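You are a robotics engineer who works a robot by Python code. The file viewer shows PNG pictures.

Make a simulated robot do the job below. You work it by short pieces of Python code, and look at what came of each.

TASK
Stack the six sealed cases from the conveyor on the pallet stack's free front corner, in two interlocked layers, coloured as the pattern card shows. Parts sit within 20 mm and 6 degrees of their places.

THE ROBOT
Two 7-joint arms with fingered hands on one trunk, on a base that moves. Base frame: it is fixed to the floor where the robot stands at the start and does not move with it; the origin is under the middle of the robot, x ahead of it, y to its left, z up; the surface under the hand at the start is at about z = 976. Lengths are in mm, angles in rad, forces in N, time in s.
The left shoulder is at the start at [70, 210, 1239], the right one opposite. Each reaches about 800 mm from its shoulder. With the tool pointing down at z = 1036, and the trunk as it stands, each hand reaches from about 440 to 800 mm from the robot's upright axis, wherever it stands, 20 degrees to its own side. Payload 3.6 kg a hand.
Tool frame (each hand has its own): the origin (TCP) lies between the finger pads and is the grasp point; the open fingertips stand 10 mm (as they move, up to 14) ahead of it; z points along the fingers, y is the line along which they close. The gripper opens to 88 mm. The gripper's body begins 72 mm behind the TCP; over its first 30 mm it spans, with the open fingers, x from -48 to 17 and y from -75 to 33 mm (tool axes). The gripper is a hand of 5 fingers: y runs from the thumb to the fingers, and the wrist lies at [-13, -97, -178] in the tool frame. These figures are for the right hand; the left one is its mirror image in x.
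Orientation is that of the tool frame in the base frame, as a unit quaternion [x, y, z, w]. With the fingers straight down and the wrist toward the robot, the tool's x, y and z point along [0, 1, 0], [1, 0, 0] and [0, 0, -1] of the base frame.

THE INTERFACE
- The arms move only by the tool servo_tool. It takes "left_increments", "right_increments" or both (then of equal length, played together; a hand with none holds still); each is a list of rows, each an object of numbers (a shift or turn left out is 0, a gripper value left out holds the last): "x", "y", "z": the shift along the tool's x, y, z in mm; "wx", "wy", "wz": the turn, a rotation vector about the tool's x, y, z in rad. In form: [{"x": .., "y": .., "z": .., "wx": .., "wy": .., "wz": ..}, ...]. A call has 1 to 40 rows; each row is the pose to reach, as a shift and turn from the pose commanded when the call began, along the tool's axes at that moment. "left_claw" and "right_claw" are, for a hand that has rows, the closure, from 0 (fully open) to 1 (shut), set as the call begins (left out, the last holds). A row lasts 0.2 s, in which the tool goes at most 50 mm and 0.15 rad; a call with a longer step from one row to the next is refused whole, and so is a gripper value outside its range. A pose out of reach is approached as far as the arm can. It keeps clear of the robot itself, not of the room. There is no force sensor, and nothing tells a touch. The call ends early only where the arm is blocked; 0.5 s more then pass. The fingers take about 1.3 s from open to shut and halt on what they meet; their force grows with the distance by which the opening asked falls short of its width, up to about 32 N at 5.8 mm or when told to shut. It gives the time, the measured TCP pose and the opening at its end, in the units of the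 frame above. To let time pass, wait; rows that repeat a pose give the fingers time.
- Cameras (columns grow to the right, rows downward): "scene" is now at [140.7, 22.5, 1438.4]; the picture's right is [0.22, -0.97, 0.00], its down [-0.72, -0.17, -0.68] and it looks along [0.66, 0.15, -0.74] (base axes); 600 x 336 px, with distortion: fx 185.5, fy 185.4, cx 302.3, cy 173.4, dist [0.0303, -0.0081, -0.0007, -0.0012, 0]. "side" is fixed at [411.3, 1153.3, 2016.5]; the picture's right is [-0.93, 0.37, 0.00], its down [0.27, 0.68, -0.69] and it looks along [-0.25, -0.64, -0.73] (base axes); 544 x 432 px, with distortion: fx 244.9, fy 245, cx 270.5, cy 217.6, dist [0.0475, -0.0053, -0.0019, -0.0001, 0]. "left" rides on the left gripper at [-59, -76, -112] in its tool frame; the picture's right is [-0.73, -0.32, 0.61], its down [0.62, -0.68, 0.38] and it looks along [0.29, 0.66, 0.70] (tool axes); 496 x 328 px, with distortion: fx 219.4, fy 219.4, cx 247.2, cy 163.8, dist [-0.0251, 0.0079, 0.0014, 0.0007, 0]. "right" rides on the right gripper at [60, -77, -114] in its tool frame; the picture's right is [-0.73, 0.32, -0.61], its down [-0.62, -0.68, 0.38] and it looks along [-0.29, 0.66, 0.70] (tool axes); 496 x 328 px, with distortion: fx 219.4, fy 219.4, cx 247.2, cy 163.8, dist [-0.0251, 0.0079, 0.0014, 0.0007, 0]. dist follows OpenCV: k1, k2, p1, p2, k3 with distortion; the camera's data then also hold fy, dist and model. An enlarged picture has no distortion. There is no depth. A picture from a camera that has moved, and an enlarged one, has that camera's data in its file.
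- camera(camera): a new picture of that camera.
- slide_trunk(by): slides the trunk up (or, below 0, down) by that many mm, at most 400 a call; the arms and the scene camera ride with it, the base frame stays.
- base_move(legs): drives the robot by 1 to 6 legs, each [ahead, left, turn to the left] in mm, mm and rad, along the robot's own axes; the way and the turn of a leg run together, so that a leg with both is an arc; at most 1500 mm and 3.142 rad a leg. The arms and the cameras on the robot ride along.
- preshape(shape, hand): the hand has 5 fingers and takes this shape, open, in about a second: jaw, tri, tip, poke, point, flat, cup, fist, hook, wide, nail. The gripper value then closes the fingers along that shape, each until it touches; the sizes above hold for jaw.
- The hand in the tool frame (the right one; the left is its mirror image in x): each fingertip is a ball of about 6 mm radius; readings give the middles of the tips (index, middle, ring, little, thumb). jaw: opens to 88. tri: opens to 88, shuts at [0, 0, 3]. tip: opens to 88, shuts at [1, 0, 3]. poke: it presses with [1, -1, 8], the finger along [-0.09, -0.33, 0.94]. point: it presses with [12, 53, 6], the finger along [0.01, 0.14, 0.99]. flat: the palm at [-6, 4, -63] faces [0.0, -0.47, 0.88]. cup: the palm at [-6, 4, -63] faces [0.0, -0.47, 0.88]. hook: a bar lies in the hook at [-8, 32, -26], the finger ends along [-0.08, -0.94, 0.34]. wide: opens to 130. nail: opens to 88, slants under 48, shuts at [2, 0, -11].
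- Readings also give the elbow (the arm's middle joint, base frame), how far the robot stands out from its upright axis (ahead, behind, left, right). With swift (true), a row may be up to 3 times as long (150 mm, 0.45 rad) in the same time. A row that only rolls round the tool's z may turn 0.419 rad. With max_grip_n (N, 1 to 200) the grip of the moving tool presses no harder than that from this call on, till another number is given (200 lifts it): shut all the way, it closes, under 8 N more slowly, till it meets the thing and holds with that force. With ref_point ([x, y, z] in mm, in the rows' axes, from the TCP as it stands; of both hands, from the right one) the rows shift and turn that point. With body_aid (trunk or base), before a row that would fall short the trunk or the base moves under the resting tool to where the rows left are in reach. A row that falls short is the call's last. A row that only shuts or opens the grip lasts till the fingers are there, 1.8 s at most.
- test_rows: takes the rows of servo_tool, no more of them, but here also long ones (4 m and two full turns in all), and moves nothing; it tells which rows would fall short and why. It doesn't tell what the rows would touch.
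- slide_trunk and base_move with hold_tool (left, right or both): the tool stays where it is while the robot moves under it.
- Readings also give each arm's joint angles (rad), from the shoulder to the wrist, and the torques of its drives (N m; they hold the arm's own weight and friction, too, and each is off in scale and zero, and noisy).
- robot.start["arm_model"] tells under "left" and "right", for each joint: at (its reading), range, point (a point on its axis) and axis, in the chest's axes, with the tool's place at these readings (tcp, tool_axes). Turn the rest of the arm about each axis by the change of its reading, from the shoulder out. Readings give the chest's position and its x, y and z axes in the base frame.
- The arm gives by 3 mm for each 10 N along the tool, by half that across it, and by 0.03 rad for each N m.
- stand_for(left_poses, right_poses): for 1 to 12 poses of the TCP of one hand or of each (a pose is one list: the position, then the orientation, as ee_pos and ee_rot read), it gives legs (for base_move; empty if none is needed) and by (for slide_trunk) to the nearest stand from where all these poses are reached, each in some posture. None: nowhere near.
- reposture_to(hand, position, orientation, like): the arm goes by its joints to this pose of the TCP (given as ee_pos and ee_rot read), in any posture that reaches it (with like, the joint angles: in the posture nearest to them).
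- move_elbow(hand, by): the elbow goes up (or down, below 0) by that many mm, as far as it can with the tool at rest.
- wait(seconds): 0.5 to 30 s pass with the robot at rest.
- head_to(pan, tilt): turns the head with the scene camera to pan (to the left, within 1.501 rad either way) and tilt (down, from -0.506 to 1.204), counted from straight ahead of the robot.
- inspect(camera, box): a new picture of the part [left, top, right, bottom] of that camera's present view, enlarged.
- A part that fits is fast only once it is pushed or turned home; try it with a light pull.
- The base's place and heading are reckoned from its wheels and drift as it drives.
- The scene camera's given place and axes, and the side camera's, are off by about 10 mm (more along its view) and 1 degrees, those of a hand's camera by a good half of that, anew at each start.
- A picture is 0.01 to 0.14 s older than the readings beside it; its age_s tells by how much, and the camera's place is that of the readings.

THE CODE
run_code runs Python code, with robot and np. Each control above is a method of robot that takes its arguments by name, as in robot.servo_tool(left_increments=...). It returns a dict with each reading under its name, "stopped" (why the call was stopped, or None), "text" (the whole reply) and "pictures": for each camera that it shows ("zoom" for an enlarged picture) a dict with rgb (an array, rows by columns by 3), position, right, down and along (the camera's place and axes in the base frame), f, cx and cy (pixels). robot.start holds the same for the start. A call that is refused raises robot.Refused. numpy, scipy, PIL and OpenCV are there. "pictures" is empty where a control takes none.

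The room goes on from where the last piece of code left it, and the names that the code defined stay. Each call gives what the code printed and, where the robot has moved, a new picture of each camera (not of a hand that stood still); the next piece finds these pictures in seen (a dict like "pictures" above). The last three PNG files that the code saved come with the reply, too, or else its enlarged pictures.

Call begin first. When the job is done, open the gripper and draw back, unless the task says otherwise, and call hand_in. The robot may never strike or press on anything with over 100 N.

Request:
begin()

```text
The code runs in /workdir/runs/start0.
t: 0.0
left_ee_pos: [407.3, 424.5, 1341.0]
left_ee_rot: [0.707, 0.707, -0.001, 0.0]
left_grip_width: 87.8
left_shape: jaw
left_fingertips: [[-5.0, 49.1, 1.4], [8.8, 50.1, 2.7], [23.3, 50.4, 0.2], [36.1, 48.4, -17.2], [0.4, -49.6, 0.4]]
left_joint angles: [0.3, 1.997, 0.276, 1.737, 1.951, -1.414, 0.267]
left_joint torques: [3.16, 9.78, 4.96, -2.62, -0.28, 0.42, 0.04]
left_elbow: [57.3, 486.1, 1379.5]
right_ee_pos: [574.7, 28.0, 1317.6]
right_ee_rot: [0.708, 0.706, 0.0, 0.001]
right_grip_width: 87.8
right_shape: jaw
right_fingertips: [[5.3, 49.2, 2.1], [-8.3, 49.4, 2.9], [-23.1, 50.0, 0.0], [-36.3, 47.8, -16.0], [-0.2, -50.3, 0.6]]
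right_joint angles: [2.253, 0.127, -1.763, 1.183, 1.676, -1.41, 1.047]
right_joint torques: [13.63, 1.81, 4.36, -2.74, -0.38, 0.31, 0.03]
right_elbow: [311.9, -220.7, 1429.2]
trunk travel left (down, up): [-775.0, 165.0]
robot x, y, heading: [-0.9, 1.5, -0.002]
stands out: [638.0, 267.0, 559.0, 289.0]
chest position: [3.3, 2.1, 1238.8]
chest axes: [[1.0, 0.0, -0.0022], [0.0, 1.0, -0.0016], [0.0022, 0.0016, 1.0]]
head pan, tilt: [0.227, 0.824]
at 0 s; pictures: scene, right, left, side
```

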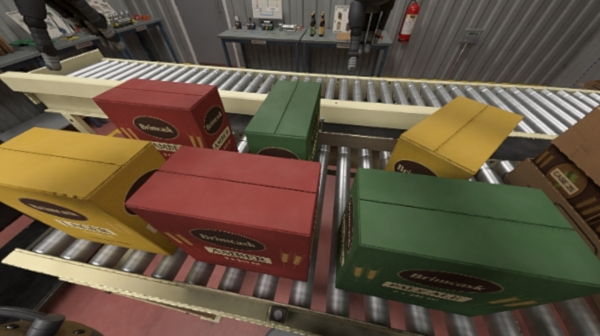

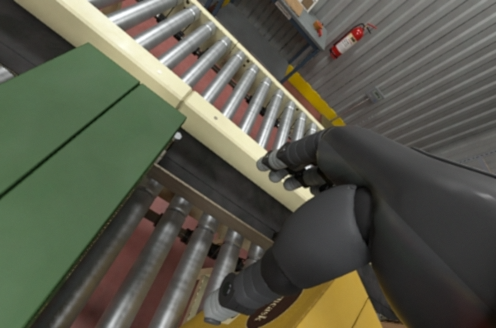

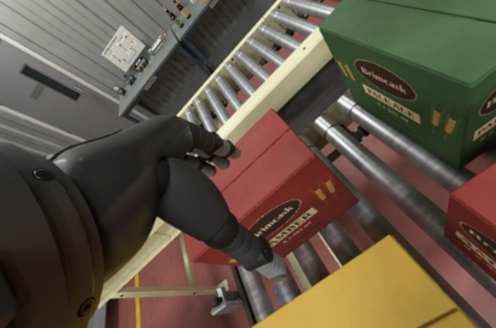

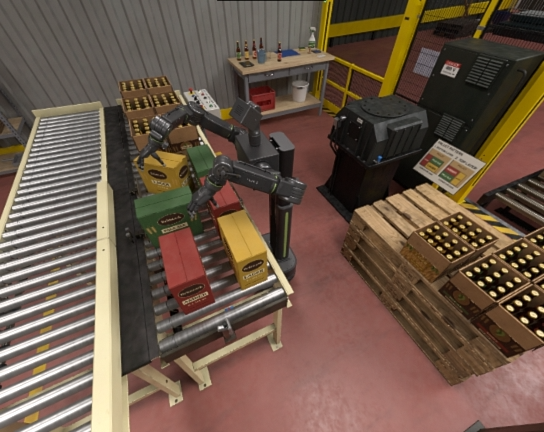

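```python
r=robot.inspect(camera="side", box=[405,130,495,202])
from PIL import Image
Image.fromarray(r['pictures']['zoom']['rgb']).save('a.png')
r=robot.inspect(camera="side", box=[330,160,544,390])
Image.fromarray(r['pictures']['zoom']['rgb']).save('b.png')
r=robot.inspect(camera="side", box=[110,110,320,330])
Image.fromarray(r['pictures']['zoom']['rgb']).save('c.png')
print(r['text'])
print({k:v for k,v in r['pictures']['zoom'].items() if k!='rgb'}, r['pictures']['zoom']['rgb'].shape)
print(robot.start.keys())
print(robot.start['arm_model'])
print({k:{a:b for a,b in v.items() if a!='rgb'} for k,v in robot.start['pictures'].items()})
```

```text
2.00 times; it has an f, cx and cy of its own
{'position': array([ 411.3, 1153.3, 2016.5]), 'right': array([-0.9291,  0.3699,  0.    ]), 'down': array([ 0.2694,  0.6767, -0.6852]), 'along': array([-0.2534, -0.6366, -0.7284]), 'f': 489.9, 'cx': 380.0, 'cy': 212.3, 'age_s': 0.036} (435, 544, 3)
dict_keys(['stopped', 'text', 't', 'left_ee_pos', 'left_ee_rot', 'left_grip_width', 'left_shape', 'left_fingertips', 'left_joint angles', 'left_joint torques', 'left_elbow', 'right_ee_pos', 'right_ee_rot', 'right_grip_width', 'right_shape', 'right_fingertips', 'right_joint angles', 'right_joint torques', 'right_elbow', 'trunk travel left (down, up)', 'robot x, y, heading', 'stands out', 'chest position', 'chest axes', 'head pan, tilt', 'pictures', 'arm_model'])
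{'left': {'at': [0.30089, 1.99648, 0.27524, 1.73713, 1.95163, -1.41372, 0.26773], 'range': [[-1.15192, 2.96706], [-0.40143, 2.56563], [-2.56563, 2.56563], [0.03491, 2.51327], [-2.86234, 2.86234], [-1.41372, 1.41372], [-3.00197, 3.00197]], 'point': [[67.2, 140.4, 0.5], [67.2, 208.3, 0.6], [55.9, 292.0, 37.0], [54.0, 484.2, 137.2], [134.1, 485.3, 193.1], [303.0, 433.4, 282.3], [336.3, 433.5, 238.5]], 'axis': [[0.0, -1.0, -0.0016], [0.9544, -0.0005, 0.2985], [0.1233, -0.9101, -0.3956], [0.521, 0.3986, -0.7548], [-0.8533, 0.2623, -0.4506], [-0.2107, -0.964, -0.1622], [-0.6046, -0.0019, 0.7965]], 'slides': [False, False, False, False, False, False, False], 'tcp': [400.5, 421.2, 104.8], 'tool_axes': [[0.0, 1.0, 0.0023], [1.0, 0.0, 0.0035], [0.0035, 0.0023, -1.0]]}, 'right': {'at': [2.25339, 0.12654, -1.76261, 1.18316, 1.67482, -1.41058, 1.04667], 'range': [[-1.15192, 2.96706], [-0.40143, 2.56563], [-2.56563, 2.56563], [0.03491, 2.51327], [-2.86234, 2.86234], [-1.41372, 1.41372], [-3.00197, 3.00197]], 'point': [[67.2, -144.4, 0.1], [67.2, -212.3, 0.0], [137.9, -224.0, 57.7], [309.2, -223.0, 190.4], [373.3, -157.6, 224.3], [470.5, 11.5, 258.9], [503.8, 11.6, 215.1]], 'axis': [[0.0, -1.0, -0.0016], [0.6326, 0.0013, -0.7745], [0.7683, -0.1272, 0.6273], [-0.6023, 0.1878, 0.7758], [0.4909, 0.8536, 0.1745], [0.6886, -0.5028, 0.5225], [0.6052, 0.0016, -0.7961]], 'slides': [False, False, False, False, False, False, False], 'tcp': [568.1, 24.5, 81.5], 'tool_axes': [[0.0012, 1.0, 0.003], [1.0, -0.0013, 0.0042], [0.0042, 0.0029, -1.0]]}}
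{'scene': {'position': array([ 140.7,   22.5, 1438.4]), 'right': array([ 0.2247, -0.9744,  0.0011]), 'down': array([-0.7165, -0.1659, -0.6775]), 'along': array([ 0.6604,  0.1514, -0.7355]), 'f': 185.5, 'cx': 302.3, 'cy': 173.4, 'fy': 185.4, 'dist': array([ 0.0303, -0.0081, -0.0007, -0.0012,  0.    ]), 'model': 'radial', 'age_s': 0.03}, 'right': {'position': array([ 497.7,   87.7, 1431.2]), 'right': array([ 0.3241, -0.726 ,  0.6065]), 'down': array([-0.6824, -0.6235, -0.3817]), 'along': array([ 0.6552, -0.2901, -0.6975]), 'f': 219.4, 'cx': 247.2, 'cy': 163.8, 'fy': 219.4, 'dist': array([-0.0251,  0.0079,  0.0014,  0.0007,  0.    ]), 'model': 'radial', 'age_s': 0.047}, 'left': {'position': array([ 330.4,  366.7, 1452.4]), 'right': array([-0.3243, -0.7261, -0.6063]), 'down': array([-0.6813,  0.6239, -0.3828]), 'along': array([ 0.6564,  0.2889, -0.697 ]), 'f': 219.4, 'cx': 247.2, 'cy': 163.8, 'fy': 219.4, 'dist': array([-0.0251,  0.0079,  0.0014,  0.0007,  0.    ]), 'model': 'radial', 'age_s': 0.03}, 'side': {'position': array([ 411.3, 1153.3, 2016.5]), 'right': array([-0.9291,  0.3699,  0.    ]), 'down': array([ 0.2694,  0.6767, -0.6852]), 'along': array([-0.2534, -0.6366, -0.7284]), 'f': 244.9, 'cx': 270.5, 'cy': 217.6, 'fy': 245.0, 'dist': array([ 0.0475, -0.0053, -0.0019, -0.0001,  0.    ]), 'model': 'radial', 'age_s': 0.036}}
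at 0 s; pictures: a.png, b.png, c.png
```

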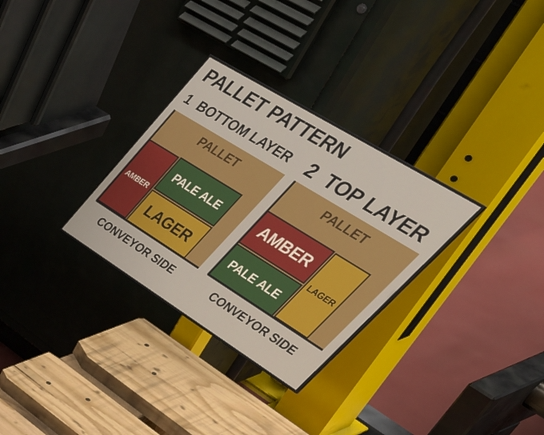

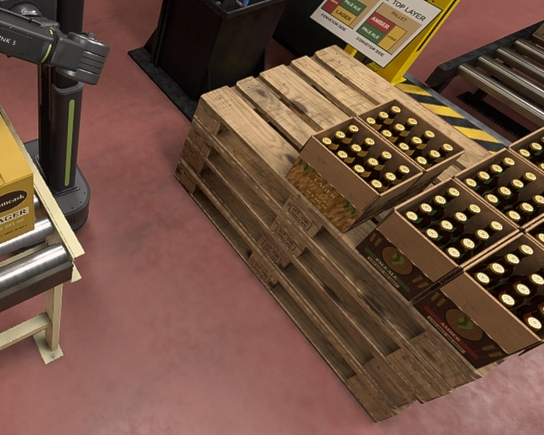

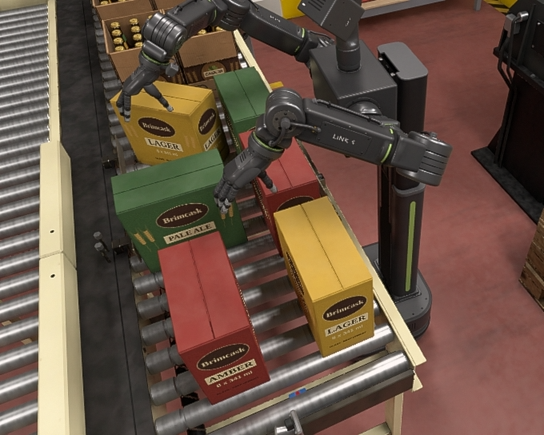

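```python
import cv2, json, pickle
from scipy.spatial.transform import Rotation as R
from scipy.optimize import least_squares
np.set_printoptions(precision=1,suppress=True,linewidth=150)
def save(p,name,scale=1):
    im=Image.fromarray(p['rgb'])
    if scale!=1: im=im.resize((int(im.width*scale),int(im.height*scale)),Image.LANCZOS)
    im.save(name)
def ray(p,u,v):
    if 'dist' in p and p['dist'] is not None:
        K=np.array([[p['f'],0,p['cx']],[0,p.get('fy',p['f']),p['cy']],[0,0,1.]])
        xy=cv2.undistortPoints(np.array([[[u,v]]],float),K,np.array(p['dist'],float))[0,0]
    else: xy=((u-p['cx'])/p['f'],(v-p['cy'])/p['f'])
    d=xy[0]*np.array(p['right'])+xy[1]*np.array(p['down'])+np.array(p['along'])
    return np.array(p['position'],float),d/np.linalg.norm(d)
def onz(p,u,v,z):
    o,d=ray(p,u,v); return o+d*(z-o[2])/d[2]
def proj(p,X):
    X=np.atleast_2d(np.array(X,float))-np.array(p['position'])
    c=np.stack([X@np.array(p['right']),X@np.array(p['down']),X@np.array(p['along'])],1)
    x=c[:,0]/c[:,2];y=c[:,1]/c[:,2]
    if 'dist' in p and p['dist'] is not None:
        k1,k2,p1,p2,k3=p['dist']; r2=x*x+y*y; f=1+k1*r2+k2*r2*r2+k3*r2**3
        x,y=x*f+2*p1*x*y+p2*(r2+2*x*x), y*f+p1*(r2+2*y*y)+2*p2*x*y
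    return np.stack([x*p['f']+p['cx'],y*p.get('fy',p['f'])+p['cy']],1)
def tri(obs):
    A=np.zeros((3,3));b=np.zeros(3)
    for p,u,v in obs:
        o,d=ray(p,u,v);M=np.eye(3)-np.outer(d,d);A+=M;b+=M@o
    X=np.linalg.solve(A,b)
    return X,[float(np.linalg.norm(np.cross(X-ray(p,u,v)[0],ray(p,u,v)[1]))) for p,u,v in obs]
def zoom(cam,box):
    return robot.inspect(camera=cam,box=box)['pictures']['zoom']
S0=robot.start['pictures']
z1=zoom('scene',[0,60,300,300]); z2=zoom('scene',[120,110,380,300]); z3=zoom('scene',[320,80,600,330])
save(z1,'a.png',1.6);save(z2,'b.png',1.6);save(z3,'c.png',1.6)
for z in (z1,z2,z3): print({k:v for k,v in z.items() if k!='rgb'}, z['rgb'].shape)
```

```text
{'position': array([ 140.7,   22.5, 1438.4]), 'right': array([ 0.2, -1. ,  0. ]), 'down': array([-0.7, -0.2, -0.7]), 'along': array([ 0.7,  0.2, -0.7]), 'f': 259.2, 'cx': 436.9, 'cy': 156.7, 'age_s': 0.03} (332, 600, 3)
{'position': array([ 140.7,   22.5, 1438.4]), 'right': array([ 0.2, -1. ,  0. ]), 'down': array([-0.7, -0.2, -0.7]), 'along': array([ 0.7,  0.2, -0.7]), 'f': 327.3, 'cx': 388.6, 'cy': 111.1, 'age_s': 0.03} (332, 600, 3)
{'position': array([ 140.7,   22.5, 1438.4]), 'right': array([ 0.2, -1. ,  0. ]), 'down': array([-0.7, -0.2, -0.7]), 'along': array([ 0.7,  0.2, -0.7]), 'f': 247.6, 'cx': 182.5, 'cy': 123.6, 'age_s': 0.03} (332, 600, 3)
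at 0 s; pictures: a.png, b.png, c.png
```

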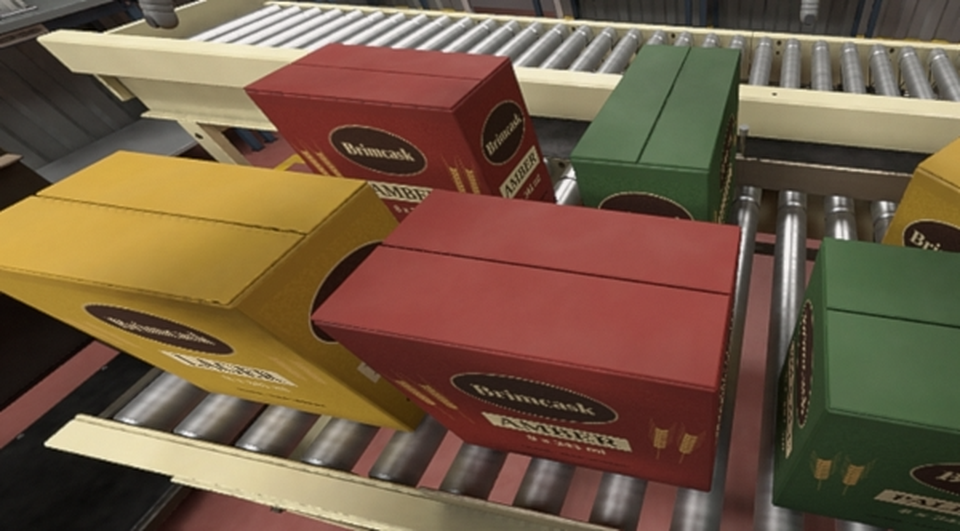

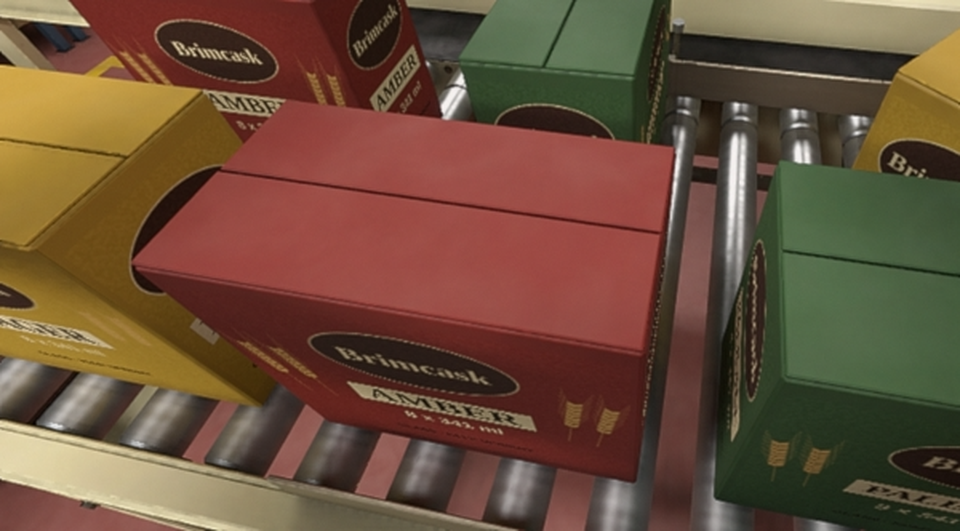

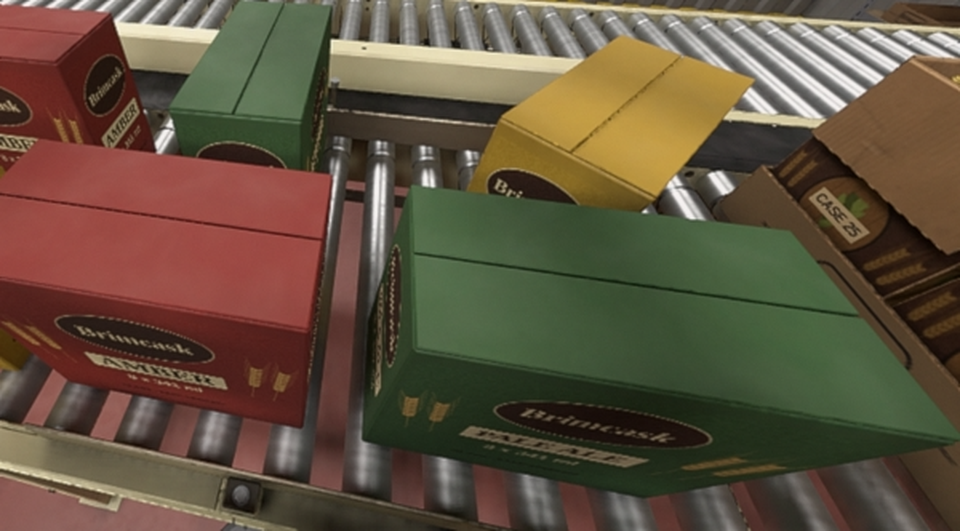

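```python
k=1.6
B=onz(z2,636/k,482/k,976);print(B)
o,d=ray(z2,643/k,353/k)
t=np.dot(B[:2]-o[:2],d[:2])/np.dot(d[:2],d[:2]);print(o+t*d)
for zt in (1190,1200,1210):
    P=[onz(z2,u/k,v/k,zt) for u,v in [(287,100),(674,148),(643,353),(133,262)]]
    print(zt,P,[np.linalg.norm(P[i]-P[(i+1)%4]) for i in range(4)])
z4=zoom('side',[150,195,280,320]);z5=zoom('side',[125,130,255,250]);z6=zoom('side',[335,170,475,300])
save(z4,'a.png',1.6);save(z5,'b.png',1.6);save(z6,'c.png',1.6)
```

```text
[243.2  34.2 976. ]
[ 243.    35.9 1209.5]
1190 [array([ 384.2,  334.7, 1190. ]), array([ 398.6,   45.2, 1190. ]), array([ 251.6,   37.1, 1190. ]), array([ 239.2,  326.3, 1190. ])] [np.float64(289.90101330944174), np.float64(147.1743899691291), np.float64(289.5309440684715), np.float64(145.23418924539106)]
1200 [array([ 374.4,  322.2, 1200. ]), array([ 388.2,   44.3, 1200. ]), array([ 247.2,   36.5, 1200. ]), array([ 235.3,  314.1, 1200. ])] [np.float64(278.230280084424), np.float64(141.24949504283572), np.float64(277.87510896104516), np.float64(139.3874022387328)]
1210 [array([ 364.6,  309.6, 1210. ]), array([ 377.8,   43.4, 1210. ]), array([ 242.7,   35.9, 1210. ]), array([ 231.3,  301.9, 1210. ])] [np.float64(266.55954685940617), np.float64(135.32460011654223), np.float64(266.2192738536187), np.float64(133.54061523207457)]
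at 0 s; pictures: a.png, b.png, c.png
```

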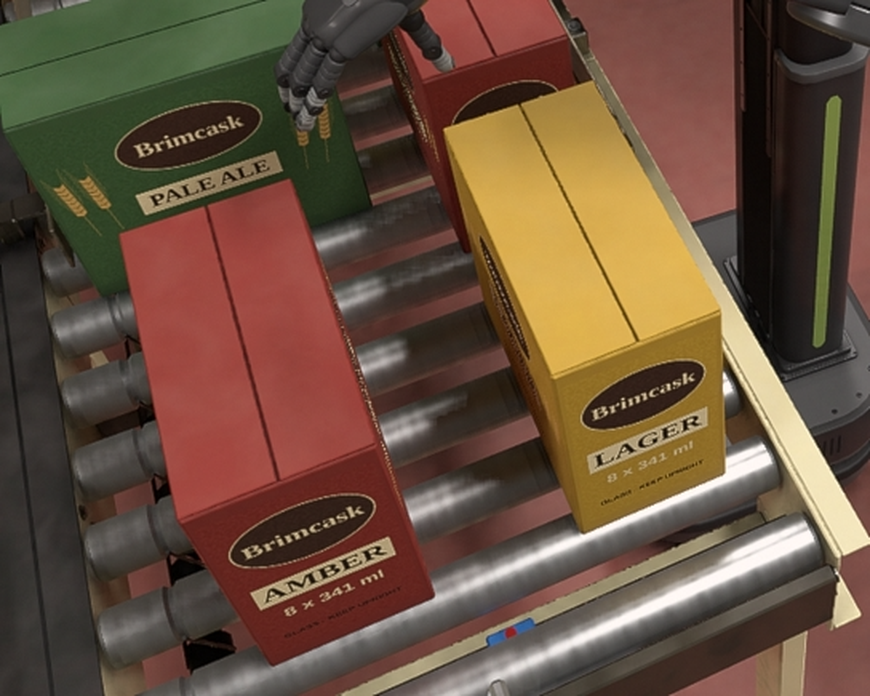

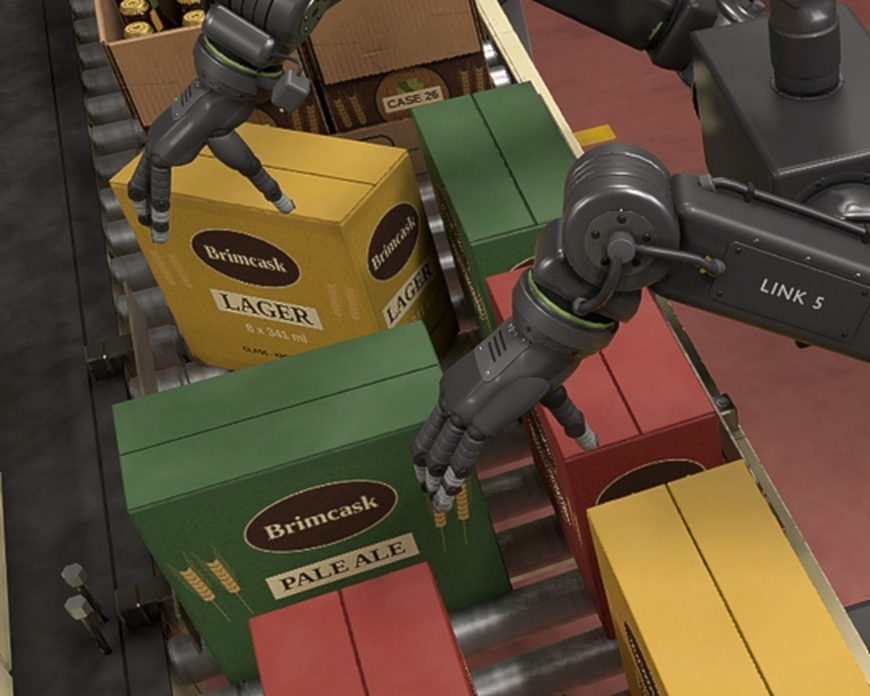

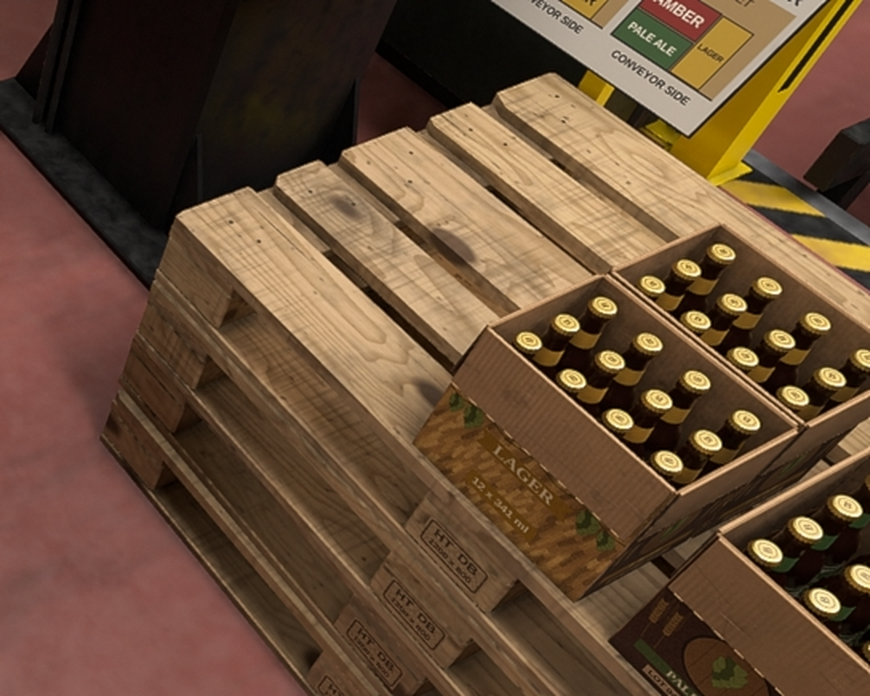

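```python
def show(name,p,pts,z,k=1.6):
    P=[onz(p,u/k,v/k,z) for u,v in pts]
    print(name,[x[:2] for x in P],np.array([np.linalg.norm(P[i]-P[(i+1)%len(P)]) for i in range(len(P))]),'c',np.mean(P,0))
    return P
show('A2',z1,[(330,43),(509,57),(452,111),(246,88)],1210)
show('P2',z1,[(644,44),(741,49),(712,171),(571,158)],1210)
show('L1',z1,[(117,151),(367,180),(229,305)],1210)
show('P1',z3,[(411,185),(786,229),(965,441),(414,349)],1210)
show('L2',z3,[(621,36),(754,79),(654,201),(499,119)],1210)
show('L1 side',z4,[(444,128),(592,82),(721,310),(552,376)],1210)
show('A2 side',z4,[(121,232),(291,179),(376,442),(182,522)],1210)
print(onz(z4,583/k,533/k,976),onz(z4,724/k,473/k,976),onz(z4,273/k,665/k,976),onz(z4,434/k,597/k,976))
B=onz(z6,100/k,440/k,0);print(B)
o,d=ray(z6,176/k,215/k)
t=np.dot(B[:2]-o[:2],d[:2])/np.dot(d[:2],d[:2]);print(o+t*d)
for zt in (432,576,720): show('pal',z6,[(176,215),(553,72),(870,295),(415,443)],zt)
sd=S0['side']
for n,(u,v) in dict(pal_floor_near=(455,385),base_pl=(316,187),base_pl2=(345,222),conv_leg=(279,346),conv_leg2=(207,389)).items(): print(n,onz(sd,u,v,0))
r=robot.head_to(pan=1.5,tilt=0.6)
```

```text
A2 [array([611.9, 656. ]), array([626.4, 390.2]), array([486. , 376.7]), array([478.3, 643.8])] [266.2 141.  267.2 134.1] c [ 550.7  516.7 1210. ]
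P2 [array([707.6, 231.1]), array([721.3,  97.6]), array([444.5,  80.2]), array([434.3, 213.8])] [134.1 277.3 134.  273.8] c [ 576.9  155.7 1210. ]
L1 [array([346.5, 642.6]), array([362.4, 375.6]), array([227., 364.])] [267.5 135.9 303.2] c [ 312.   460.7 1210. ]
P1 [array([381.1, -21. ]), array([ 397.1, -289.8]), array([ 260.3, -296.5]), array([245.5, -26.2])] [269.2 136.9 270.7 135.7] c [ 321.  -158.4 1210. ]
L2 [array([ 709.1, -271.8]), array([ 629.8, -379.7]), array([ 406.1, -206. ]), array([ 490.9, -101.1])] [133.9 283.2 134.9 277. ] c [ 558.9 -239.6 1210. ]
L1 side [array([354.6, 361.4]), array([228. , 355.3]), array([211.6, 610.9]), array([339.7, 619.6])] [126.8 256.1 128.5 258.6] c [ 283.5  486.8 1210. ]
A2 side [array([605.3, 377.1]), array([478. , 370.9]), array([462.7, 625.9]), array([588.6, 637.4])] [127.5 255.4 126.4 260.9] c [ 533.6  502.8 1210. ]
[337.7 618.5 976. ] [211.5 610.5 976. ] [588.7 634.6 976. ] [462.7 627.  976. ]
[-759.2   84.2    0. ]
[-755.9   80.6  587.1]
pal [array([-882.5,  -35.7]), array([-1770.1,   -94.1]), array([-1808.7,   527.8]), array([-930.5,  486.9])] [889.5 623.1 879.1 524.9] c [-1347.9   221.2   432. ]
pal [array([-764.9,   72.3]), array([-1571.9,    19.2]), array([-1606.9,   584.6]), array([-808.6,  547.5])] [808.7 566.5 799.2 477.2] c [-1188.1   305.9   576. ]
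pal [array([-647.3,  180.4]), array([-1373.6,   132.6]), array([-1405.2,   641.5]), array([-686.6,  608.1])] [727.8 509.9 719.3 429.5] c [-1028.2   390.6   720. ]
pal_floor_near [-869.6 1287.3    0. ]
base_pl [-1028.1  -891.9     0. ]
base_pl2 [-1031.4  -241.3     0. ]
conv_leg [140.7 646.3   0. ]
conv_leg2 [692.7 705.2   0. ]
at 2 s; pictures: scene, side
```

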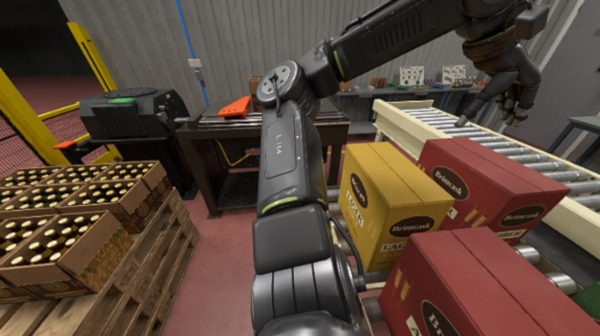

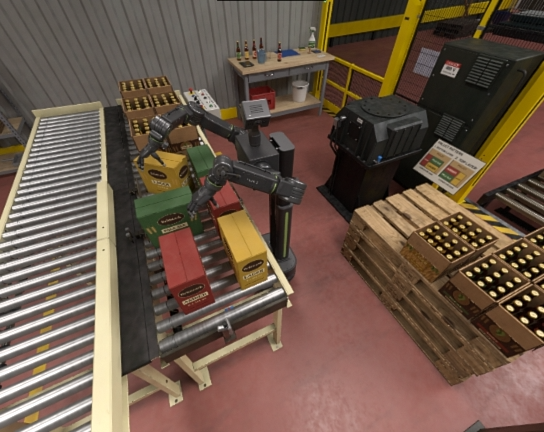

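```python
r=robot.slide_trunk(by=140)
r=robot.preshape(shape='flat',hand='right')
r=robot.preshape(shape='flat',hand='left')
r=robot.head_to(pan=0.0,tilt=0.7)
print(r['text'])
z=zoom('side',[110,70,310,230]);save(z,'a.png',1.6)
import inspect as I
print([m for m in dir(robot) if not m.startswith('_')])
```

```text
t: 7.8
left_ee_pos: [406.2, 425.5, 1479.9]
left_ee_rot: [0.707, 0.707, -0.001, 0.0]
left_grip_width: 0.0
left_shape: flat
left_fingertips: [[-9.6, 79.2, -17.5], [10.3, 89.2, -15.7], [26.9, 81.3, -20.0], [46.3, 61.7, -28.1], [-34.5, 46.9, -40.0]]
left_joint angles: [0.298, 2.004, 0.276, 1.731, 1.96, -1.412, 0.265]
left_joint torques: [3.34, 10.56, 4.84, -2.57, -0.25, 0.44, 0.05]
left_elbow: [58.1, 485.2, 1515.0]
right_ee_pos: [575.3, 29.6, 1457.2]
right_ee_rot: [0.708, 0.706, -0.001, 0.001]
right_grip_width: 0.2
right_shape: flat
right_fingertips: [[10.1, 80.7, -20.2], [-8.6, 89.3, -16.5], [-28.2, 82.3, -20.1], [-46.2, 61.8, -28.1], [33.9, 46.9, -39.0]]
right_joint angles: [2.257, 0.124, -1.763, 1.175, 1.679, -1.415, 1.04]
right_joint torques: [13.53, 2.18, 4.13, -2.15, -0.4, 0.36, 0.05]
right_elbow: [308.9, -218.2, 1567.7]
trunk travel left (down, up): [-915.0, 25.0]
robot x, y, heading: [-0.9, 1.5, -0.002]
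stands out: [672.0, 267.0, 558.0, 288.0]
chest position: [3.5, 1.8, 1377.2]
chest axes: [[1.0, 0.0, -0.0022], [0.0, 1.0, -0.0016], [0.0022, 0.0016, 1.0]]
head pan, tilt: [-0.002, 0.702]
['Refused', 'start']
at 8 s; pictures: scene, right, left, side, a.png
```

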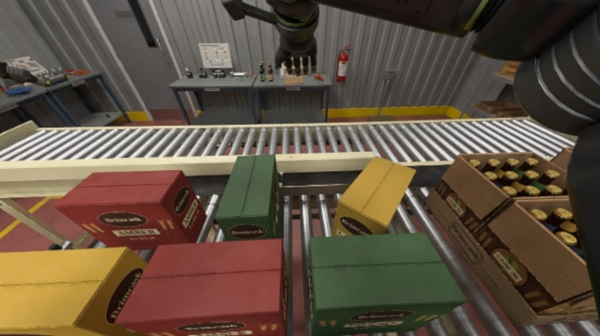

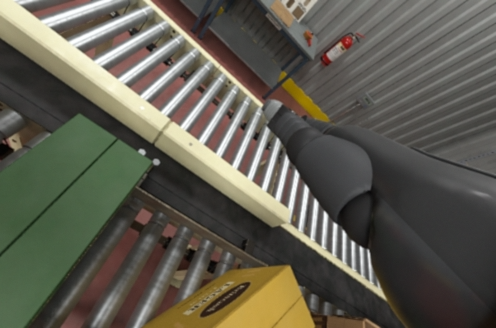

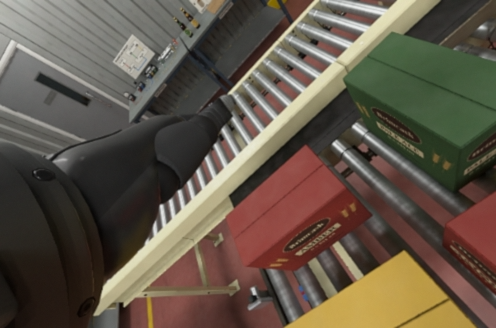

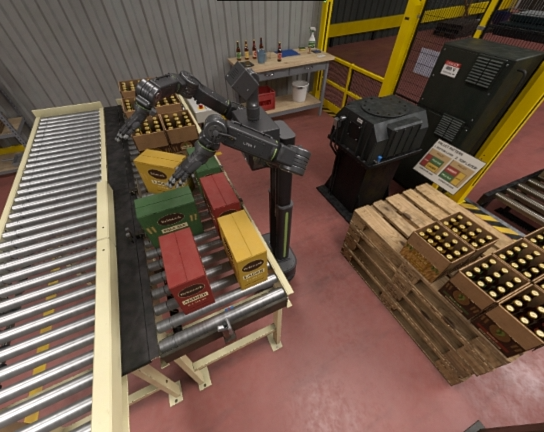

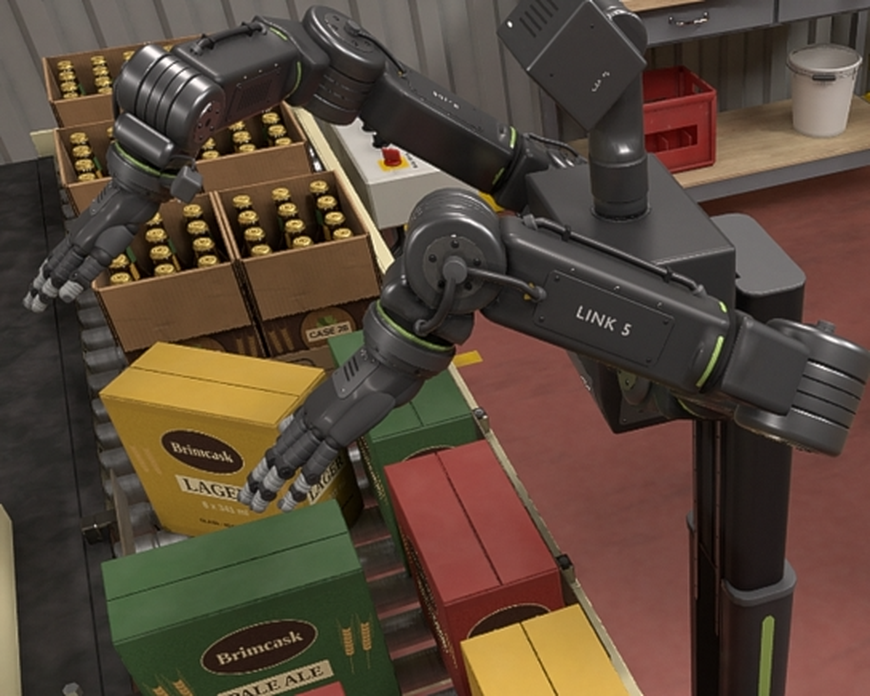

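```python
AM=robot.start['arm_model']
def fk(h,q,full=False):
    m=AM[h];T=np.eye(4);P=[];A=[]
    for i in range(7):
        a=np.array(m['axis'][i],float);a/=np.linalg.norm(a);p=np.array(m['point'][i],float)
        P.append(T[:3,:3]@p+T[:3,3]);A.append(T[:3,:3]@a)
        Ri=R.from_rotvec(a*(q[i]-m['at'][i])).as_matrix();Ti=np.eye(4);Ti[:3,:3]=Ri;Ti[:3,3]=p-Ri@p
        T=T@Ti
    pos=T[:3,:3]@np.array(m['tcp'])+T[:3,3];Rm=T[:3,:3]@np.array(m['tool_axes']).T
    return (pos,Rm,np.array(P),np.array(A)) if full else (pos,Rm)
def ik(h,pos,Rm,q0,wq=0.5):
    rg=np.array(AM[h]['range']);mid=rg.mean(1);hw=(rg[:,1]-rg[:,0])/2
    def res(q):
        p,M=fk(h,q)
        return np.r_[(p-pos),200*R.from_matrix(M@Rm.T).as_rotvec(),wq*((q-mid)/hw)**3]
    s=least_squares(res,np.clip(q0,rg[:,0]+1e-3,rg[:,1]-1e-3),bounds=(rg[:,0],rg[:,1]),max_nfev=60)
    e=res(s.x);return s.x,np.linalg.norm(e[:6]),np.min(np.minimum(s.x-rg[:,0],rg[:,1]-s.x))
nT=np.array([0,-0.47,0.88]);nT/=np.linalg.norm(nT);fT=np.array([0,nT[2],-nT[1]])
PALM={'right':np.array([-6,4,-63.]),'left':np.array([6,4,-63.])}
def handpose(h,palm,n,f):
    n=np.array(n,float);n/=np.linalg.norm(n);f=np.array(f,float);f-=n*(f@n);f/=np.linalg.norm(f)
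    M=np.stack([np.cross(f,n),f,n],1)@np.stack([[1,0,0],fT,nT],0)
    return np.array(palm,float)-M@PALM[h],M
np.set_printoptions(precision=2,suppress=True,linewidth=170)
for h in ('left','right'):
    p,M=fk(h,r[h+'_joint angles']);print(np.array(r['chest position'])+np.array(r['chest axes']).T@p,r[h+'_ee_pos'])
print(fk('right',np.zeros(7),True)[2:], fk('right',np.zeros(7))[0])
for al in (0,30,45,60,90):
  for X in (320,420,520,620):
    for Z in (-210,):
        a=np.radians(al);pos,M=handpose('right',[X,-131,Z],[0,1,0],[np.sin(a),0,-np.cos(a)])
        best=None
        for q0 in ([0.3,0.8,0.3,1.8,0,0,0],[0.3,1.2,0.3,1.8,1.5,-1,0],[0.3,1.2,0.3,1.8,-1.5,1,0]):
            q,e,mg=ik('right',pos,M,np.array(q0,float),2)
            if best is None or e-mg<best[1]-best[2]: best=(q,e,mg)
        print(al,X,Z,best[0],round(best[1],1),round(best[2],2),fk('right',best[0],True)[2][3])
```

```text
[ 404.25  422.9  1482.34] [406.2, 425.5, 1479.9]
[ 571.73   25.82 1459.73] [575.3, 29.6, 1457.2]
(array([[  67.2 , -144.4 ,    0.1 ],
       [  67.21, -212.3 ,   -0.01],
       [  67.4 , -212.15,  -92.02],
       [  96.97, -211.76, -306.68],
       [  68.05, -211.58, -399.95],
       [  68.55, -211.25, -598.04],
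       [  68.68, -211.15, -653.06]]), array([[ 0., -1., -0.],
       [-1.,  0., -0.],
       [ 0.,  0., -1.],
       [-0., -1., -0.],
       [ 0.,  0., -1.],
       [-0., -1., -0.],
       [ 0.,  0., -1.]])) [  39.31 -198.32 -798.39]
0 320 -210 [ 1.5   1.05 -1.78  2.45 -1.73  1.   -0.18] 0.0 0.06 [ 242.65 -464.84  -19.4 ]
0 420 -210 [ 1.57  0.91 -1.79  2.08 -1.49  0.98 -0.47] 0.0 0.43 [ 277.65 -437.22   -7.37]
0 520 -210 [ 1.6   0.71 -1.83  1.63 -1.25  1.   -0.78] 0.0 0.41 [ 317.71 -391.69    0.84]
0 620 -210 [ 1.59  0.42 -1.88  1.02 -0.99  1.12 -1.14] 0.0 0.29 [ 358.35 -313.1    -2.23]
30 320 -210 [ 0.6   1.03 -0.98  2.51  0.83 -1.16  2.72] 34.5 0.0 [ 181.69 -463.07 -137.63]
30 420 -210 [ 1.24  1.02 -1.55  2.33 -2.3   0.96 -0.23] 0.0 0.19 [ 242.71 -458.33  -59.99]
30 520 -210 [ 1.34  0.86 -1.57  1.94 -2.05  0.84 -0.49] 0.0 0.57 [ 282.37 -426.74  -51.52]
30 620 -210 [ 1.38  0.65 -1.57  1.46 -1.77  0.78 -0.84] 0.0 0.64 [ 324.23 -375.19  -48.33]
45 320 -210 [-0.07  0.77 -0.45  2.51  0.51 -1.05  2.26] 46.7 0.0 [  77.38 -416.15 -230.82]
45 420 -210 [ 0.37  0.82 -0.71  2.39  0.5  -1.16  2.51] 0.1 0.12 [ 168.67 -423.73 -199.85]
45 520 -210 [ 1.    0.88 -1.26  2.03 -2.47  0.86 -0.48] 0.0 0.4 [ 254.92 -430.41 -110.11]
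45 620 -210 [ 1.21  0.7  -1.41  1.58 -2.2   0.68 -0.7 ] 0.0 0.66 [ 305.45 -388.09  -85.25]
60 320 -210 [-0.47  0.4  -0.25  2.51  0.32 -0.74  1.77] 40.0 0.0 [ -35.65 -326.03 -267.25]
60 420 -210 [-0.02  0.5  -0.38  2.41  0.29 -1.05  2.05] 0.0 0.11 [  88.71 -348.46 -275.56]
60 520 -210 [ 0.3   0.48 -0.46  2.06  0.42 -0.97  2.02] 0.0 0.44 [ 173.96 -342.36 -258.11]
60 620 -210 [ 0.58  0.41 -0.54  1.64  0.56 -0.84  1.9 ] 0.0 0.58 [ 246.37 -319.67 -226.51]
90 320 -210 [-0.66  0.33 -0.26  2.5   0.13 -0.21  1.53] 0.0 0.01 [ -88.92 -302.69 -249.79]
90 420 -210 [-0.27  0.3  -0.27  2.28  0.25 -0.36  1.54] 0.0 0.23 [  16.76 -295.51 -292.35]
90 520 -210 [ 0.07  0.29 -0.31  1.97  0.37 -0.36  1.52] 0.0 0.54 [ 115.16 -290.35 -294.19]
90 620 -210 [ 0.39  0.28 -0.4   1.57  0.55 -0.26  1.43] 0.0 0.68 [ 206.53 -286.06 -264.73]
at 8 s; pictures: none, as the robot has not moved
```

```python
def torq(h,q,ptool,F):
    pos,M,P,A=fk(h,q,True);X=pos+M@ptool
    return np.array([A[i]@np.cross(X-P[i],F) for i in range(7)])/1000
for al in (0,20,40,60):
  for X in (460,540):
    for Z in (-210,-100,20):
        a=np.radians(al);pos,M=handpose('right',[X,-131,Z],[0,1,0],[np.sin(a),0,-np.cos(a)])
        q,e,mg=ik('right',pos,M,np.array([1.5,0.9,-1.7,2,-1.6,1,-0.5]),2)
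        print(al,X,Z,q,round(e,1),round(mg,2),fk('right',q,True)[2][3].round(0),torq('right',q,PALM['right'],np.array([0,-40,-25])).round(1))
```

```text
0 460 -210 [ 1.58  0.84 -1.81  1.91 -1.4   0.98 -0.59] 0.0 0.43 [ 293. -422.   -4.] [ -9.8  15.6 -14.4  -8.3  -3.1   5.9   0.3]
0 460 -100 [ 1.94  0.83 -1.89  1.93 -1.11  1.08 -0.61] 0.0 0.34 [ 282. -420.   73.] [ -9.8  12.5 -14.9  -4.2  -3.4   5.8   0.3]
0 460 20 [ 2.28  0.75 -1.98  1.79 -0.79  1.23 -0.69] 0.0 0.18 [ 259. -403.  148.] [ -9.8  11.1 -14.8  -0.9  -4.1   5.5   0.3]
0 540 -210 [ 1.61  0.67 -1.84  1.53 -1.2   1.02 -0.84] 0.0 0.4 [ 326. -380.    2.] [-11.8  18.5 -16.   -9.1  -4.3   4.7   0.3]
0 540 -100 [ 1.91  0.65 -1.95  1.55 -0.97  1.12 -0.85] 0.0 0.29 [ 316. -377.   78.] [-11.8  15.8 -16.8  -5.5  -4.6   4.7   0.3]
0 540 20 [ 2.21  0.56 -2.07  1.4  -0.69  1.28 -0.92] 0.0 0.13 [ 295. -354.  152.] [-11.8  14.4 -16.7  -2.4  -5.3   4.3   0.3]
20 460 -210 [ 1.42  0.93 -1.66  2.1  -1.92  0.91 -0.39] 0.0 0.41 [ 271. -441.  -34.] [ -9.8  17.1 -12.6 -10.4  -0.9   7.    0.4]
20 460 -100 [ 1.82  0.94 -1.75  2.13 -1.59  0.98 -0.42] 0.0 0.38 [ 267. -443.   46.] [ -9.8  13.7 -13.7  -5.7  -1.1   6.9   0.4]
20 460 20 [ 2.19  0.88 -1.81  2.   -1.21  1.09 -0.54] 0.0 0.32 [ 249. -430.  121.] [ -9.8  12.1 -14.   -2.   -2.    6.7   0.4]
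20 540 -210 [ 1.45  0.79 -1.66  1.76 -1.72  0.87 -0.65] 0.0 0.54 [ 302. -409.  -31.] [-11.8  20.  -14.1 -11.5  -2.1   6.4   0.4]
20 540 -100 [ 1.79  0.79 -1.76  1.79 -1.46  0.96 -0.66] 0.0 0.45 [ 299. -410.   45.] [-11.8  17.2 -15.4  -7.7  -2.4   6.3   0.4]
20 540 20 [ 2.12  0.72 -1.85  1.67 -1.14  1.08 -0.76] 0.0 0.33 [ 283. -395.  123.] [-11.8  15.5 -16.   -4.4  -3.2   6.    0.4]
40 460 -210 [ 1.04  0.97 -1.36  2.23 -2.47  0.93 -0.32] 0.0 0.28 [ 240. -450.  -93.] [ -9.8  18.8  -8.8 -13.2   0.4   7.2   0.5]
40 460 -100 [ 1.64  1.01 -1.63  2.3  -2.12  0.95 -0.25] 0.0 0.21 [ 255. -457.   11.] [ -9.8  15.3 -12.1  -7.8   0.9   7.1   0.5]
40 460 20 [ 2.07  0.97 -1.68  2.2  -1.67  1.01 -0.37] 0.0 0.31 [ 242. -449.   91.] [ -9.8  13.2 -13.   -3.4   0.1   7.2   0.5]
40 540 -210 [ 1.18  0.85 -1.42  1.92 -2.29  0.81 -0.49] 0.0 0.57 [ 276. -424.  -81.] [-11.8  21.5 -10.5 -14.2  -0.4   7.1   0.5]
40 540 -100 [ 1.61  0.88 -1.6   1.98 -1.99  0.87 -0.47] 0.0 0.53 [ 284. -431.    7.] [-11.8  18.7 -13.4  -9.9  -0.3   7.1   0.5]
40 540 20 [ 1.98  0.84 -1.68  1.89 -1.63  0.95 -0.58] 0.0 0.46 [ 276. -422.   87.] [-11.8  16.9 -14.6  -6.3  -1.    7.    0.5]
60 460 -210 [ 0.12  0.51 -0.42  2.28 -2.8   1.02 -1.07] 0.1 0.06 [ 127. -352. -268.] [ -9.8  12.3   7.7 -14.3  -3.2   5.9   0.5]
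60 460 -100 [ 1.11  1.02 -1.21  2.41 -2.65  1.02 -0.29] 0.1 0.11 [ 237. -459.  -72.] [ -9.8  16.8  -7.6 -11.    1.4   7.1   0.5]
60 460 20 [ 1.88  1.03 -1.57  2.37 -2.2   0.99 -0.21] 0.0 0.15 [ 240. -461.   56.] [ -9.8  14.6 -11.5  -5.4   1.8   6.9   0.5]
60 540 -210 [ 0.51  0.67 -0.73  1.99 -2.72  0.84 -0.85] 0.1 0.14 [ 211. -387. -209.] [-11.8  18.4   1.6 -16.7  -1.6   6.7   0.5]
60 540 -100 [ 1.16  0.9  -1.2   2.1  -2.53  0.89 -0.46] 0.0 0.33 [ 266. -435.  -76.] [-11.8  19.8  -7.9 -13.1   0.4   7.2   0.5]
60 540 20 [ 1.77  0.92 -1.52  2.06 -2.16  0.88 -0.41] 0.0 0.45 [ 272. -438.   43.] [-11.8  18.3 -12.4  -8.5   0.7   7.2   0.5]
at 8 s; pictures: none, as the robot has not moved
```

```python
ST=None
def upd(r):
    global ST
    ST=r
    if r.get('stopped'): print('STOPPED:',r['stopped'])
    return r
def base(): return np.array(ST['robot x, y, heading'],float)
def Rz(a): return R.from_rotvec([0,0,a]).as_matrix()
def rob2w(p):
    b=base();return Rz(b[2])@np.array(p,float)+[b[0],b[1],0]
def w2rob(p):
    b=base();return Rz(-b[2])@(np.array(p,float)-[b[0],b[1],0])
def meas(h): return np.array(ST[h+'_ee_pos'],float),R.from_quat(ST[h+'_ee_rot']).as_matrix()
def tochest(pos,M):
    C=np.array(ST['chest axes'],float);return C@(pos-np.array(ST['chest position'])),C@M
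upd(robot.base_move(legs=[[-250,0,0]]))
print(base())
al=np.radians(15);tg={}
for h,s in (('left',1),('right',-1)):
    pos,M=handpose(h,rob2w([480,s*220,1400]),Rz(base()[2])@[0,-s,0],Rz(base()[2])@[np.sin(al),0,-np.cos(al)])
    q,e,mg=ik(h,*tochest(pos,M),np.array([2.1,0.8,-1.85,2,-1.2,1.1,-0.5]),2)
    print(h,q,e,mg,fk(h,q,True)[2][3]);tg[h]=(pos,M,q)
for h in ('right','left'):
    pos,M,q=tg[h]
    try:
        upd(robot.reposture_to(hand=h,position=pos.tolist(),orientation=R.from_matrix(M).as_quat().tolist(),like=q.tolist()))
    except robot.Refused as e: print(h,'refused',e)
print(ST['text'])
```

```text
[-250.9     2.2     0.01]
left [ 2.25  1.03 -1.92  1.84 -1.04  1.23 -0.86] 0.023843990558173458 0.18232093210208755 [214.34 457.16 107.26]
right [ 2.24  1.01 -1.92  1.84 -1.04  1.22 -0.85] 0.023145148192389726 0.1902222581588262 [ 217.88 -458.51  107.74]
t: 18.0
left_ee_pos: [240.7, 168.5, 1376.2]
left_ee_rot: [0.064, 0.851, -0.509, 0.113]
left_grip_width: 0.0
left_shape: flat
left_fingertips: [[-9.1, 80.7, -20.6], [10.3, 89.2, -15.7], [26.8, 81.7, -20.1], [45.3, 63.3, -31.3], [-34.5, 46.9, -40.0]]
left_joint angles: [2.201, 1.052, -1.834, 1.857, -1.068, 1.274, -0.834]
left_joint torques: [9.0, -5.76, 5.81, -1.91, -0.16, -0.45, 0.03]
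left_elbow: [-39.4, 462.4, 1472.9]
right_ee_pos: [244.6, -157.0, 1376.2]
right_ee_rot: [0.85, 0.069, 0.11, -0.51]
right_grip_width: 0.2
right_shape: flat
right_fingertips: [[10.1, 80.7, -20.2], [-8.6, 89.3, -16.5], [-28.2, 82.3, -20.1], [-44.5, 59.6, -26.8], [33.9, 46.9, -39.0]]
right_joint angles: [2.194, 1.026, -1.834, 1.852, -1.068, 1.258, -0.822]
right_joint torques: [10.8, -4.42, 5.53, -1.46, 0.08, -0.37, -0.04]
right_elbow: [-29.6, -458.2, 1476.1]
trunk travel left (down, up): [-913.0, 27.0]
robot x, y, heading: [-250.8, 2.2, 0.007]
stands out: [546.0, 267.0, 534.0, 529.0]
chest position: [-249.7, 0.0, 1375.0]
chest axes: [[1.0, 0.0039, -0.0025], [-0.0039, 1.0, -0.0001], [0.0025, 0.0001, 1.0]]
head pan, tilt: [-0.002, 0.702]
at 18 s; pictures: scene, right, left, side
```

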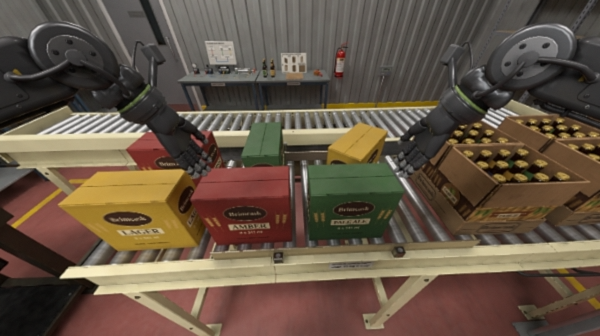

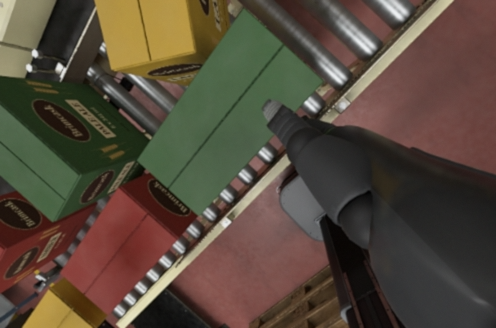

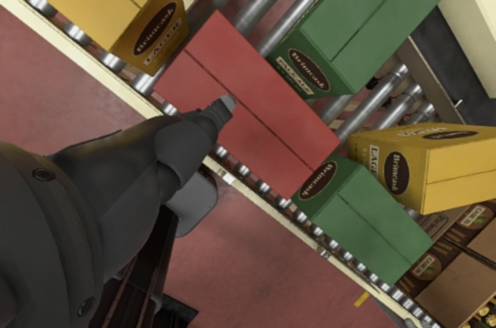

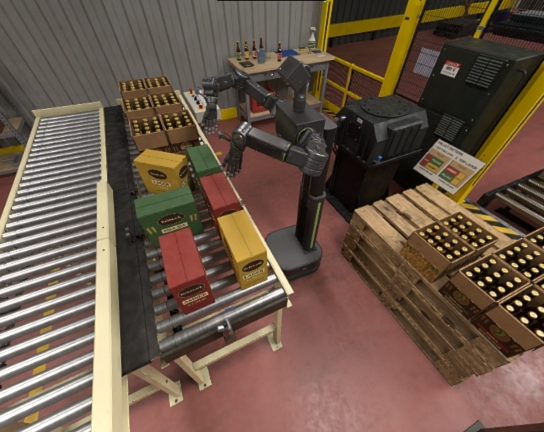

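```python
CMD={}
def resync():
    for h in ('left','right'): CMD[h]=meas(h)
def move(tl=None,tr=None,step=25,astep=0.08,hold=0,**kw):
    """tl/tr: (pos,M) world targets relative to CMD"""
    T={'left':tl,'right':tr};n=1
    for h,t in T.items():
        if t is None: continue
        p,M=CMD[h];n=max(n,int(np.ceil(np.linalg.norm(t[0]-p)/step)),int(np.ceil(np.linalg.norm(R.from_matrix(M.T@t[1]).as_rotvec())/astep)))
    n=min(n,40-hold);args={}
    for h,t in T.items():
        if t is None: continue
        p,M=CMD[h];d=M.T@(t[0]-p);w=R.from_matrix(M.T@t[1]).as_rotvec()
        ss=[(i+1)/n for i in range(n)]+[1]*hold
        args[h+'_increments']=[dict(zip(('x','y','z','wx','wy','wz'),map(float,np.r_[d*s,w*s]))) for s in ss]
    r=upd(robot.servo_tool(**args,**kw))
    for h,t in T.items():
        if t is not None: CMD[h]=(np.array(t[0],float),t[1])
    return r
def pic(cam):
    p=dict(robot.camera(camera=cam)['pictures'][cam]);p['cam']=cam;return p
def zoom(cam,box):
    p=dict(robot.inspect(camera=cam,box=[int(b) for b in box])['pictures']['zoom']);p['cam']=cam;return p
z=zoom('scene',[300,240,400,290]);save(z,'a.png',1.3)
z=zoom('scene',[380,30,600,200]);save(z,'b.png',1.5)
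CAL=[]
for pan,tilt in ((0,0.7),(0.6,0.6),(-0.6,0.6),(0,0.15),(0,1.1),(0.5,1.0),(-0.5,1.0)):
    upd(robot.head_to(pan=pan,tilt=tilt));robot.wait(seconds=0.5);CAL.append(pic('scene'))
upd(robot.head_to(pan=0,tilt=0.7))
CAL+= [pic('left'),pic('right'),zoom('side',[125,135,285,320])]
resync()
r=move((CMD['left'][0]+[60,100,0],Rz(0.5)@CMD['left'][1]),(CMD['right'][0]+[60,-100,0],Rz(-0.5)@CMD['right'][1]),hold=2)
print(r['text'])
CAL+= [pic('left'),pic('right'),pic('scene')]
```

```text
t: 35.9
left_ee_pos: [300.2, 267.7, 1375.5]
left_ee_rot: [-0.148, 0.841, -0.465, 0.235]
left_grip_width: 0.0
left_shape: flat
left_fingertips: [[-9.1, 80.7, -20.6], [10.3, 89.2, -15.7], [26.8, 81.7, -20.1], [45.3, 63.3, -31.3], [-34.5, 46.9, -40.0]]
left_joint angles: [2.243, 1.121, -1.916, 1.738, -1.271, 1.285, -0.524]
left_joint torques: [9.23, -5.28, 6.18, -1.86, -0.23, -0.34, -0.01]
left_elbow: [-57.4, 473.2, 1464.4]
right_ee_pos: [303.3, -254.3, 1376.0]
right_ee_rot: [0.84, -0.143, 0.231, -0.469]
right_grip_width: 0.2
right_shape: flat
right_fingertips: [[10.1, 80.7, -20.2], [-8.6, 89.3, -16.5], [-28.2, 82.3, -20.1], [-44.7, 60.6, -27.1], [33.9, 46.9, -39.0]]
right_joint angles: [2.241, 1.103, -1.92, 1.747, -1.264, 1.269, -0.506]
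right_joint torques: [10.95, -4.75, 5.71, -1.22, -0.06, -0.32, -0.05]
right_elbow: [-52.9, -472.4, 1467.9]
left joints allow a turn about the tool's z of: [1.92, -0.873]
right joints allow a turn about the tool's z of: [0.873, -1.92]
trunk travel left (down, up): [-913.0, 27.0]
robot x, y, heading: [-250.8, 2.2, 0.007]
stands out: [573.0, 267.0, 545.0, 543.0]
chest position: [-250.4, -0.9, 1376.3]
chest axes: [[1.0, 0.0039, -0.0025], [-0.0039, 1.0, 0.0], [0.0025, 0.0, 1.0]]
head pan, tilt: [0.002, 0.7]
at 36 s; pictures: scene, right, left, side, a.png, b.png
```

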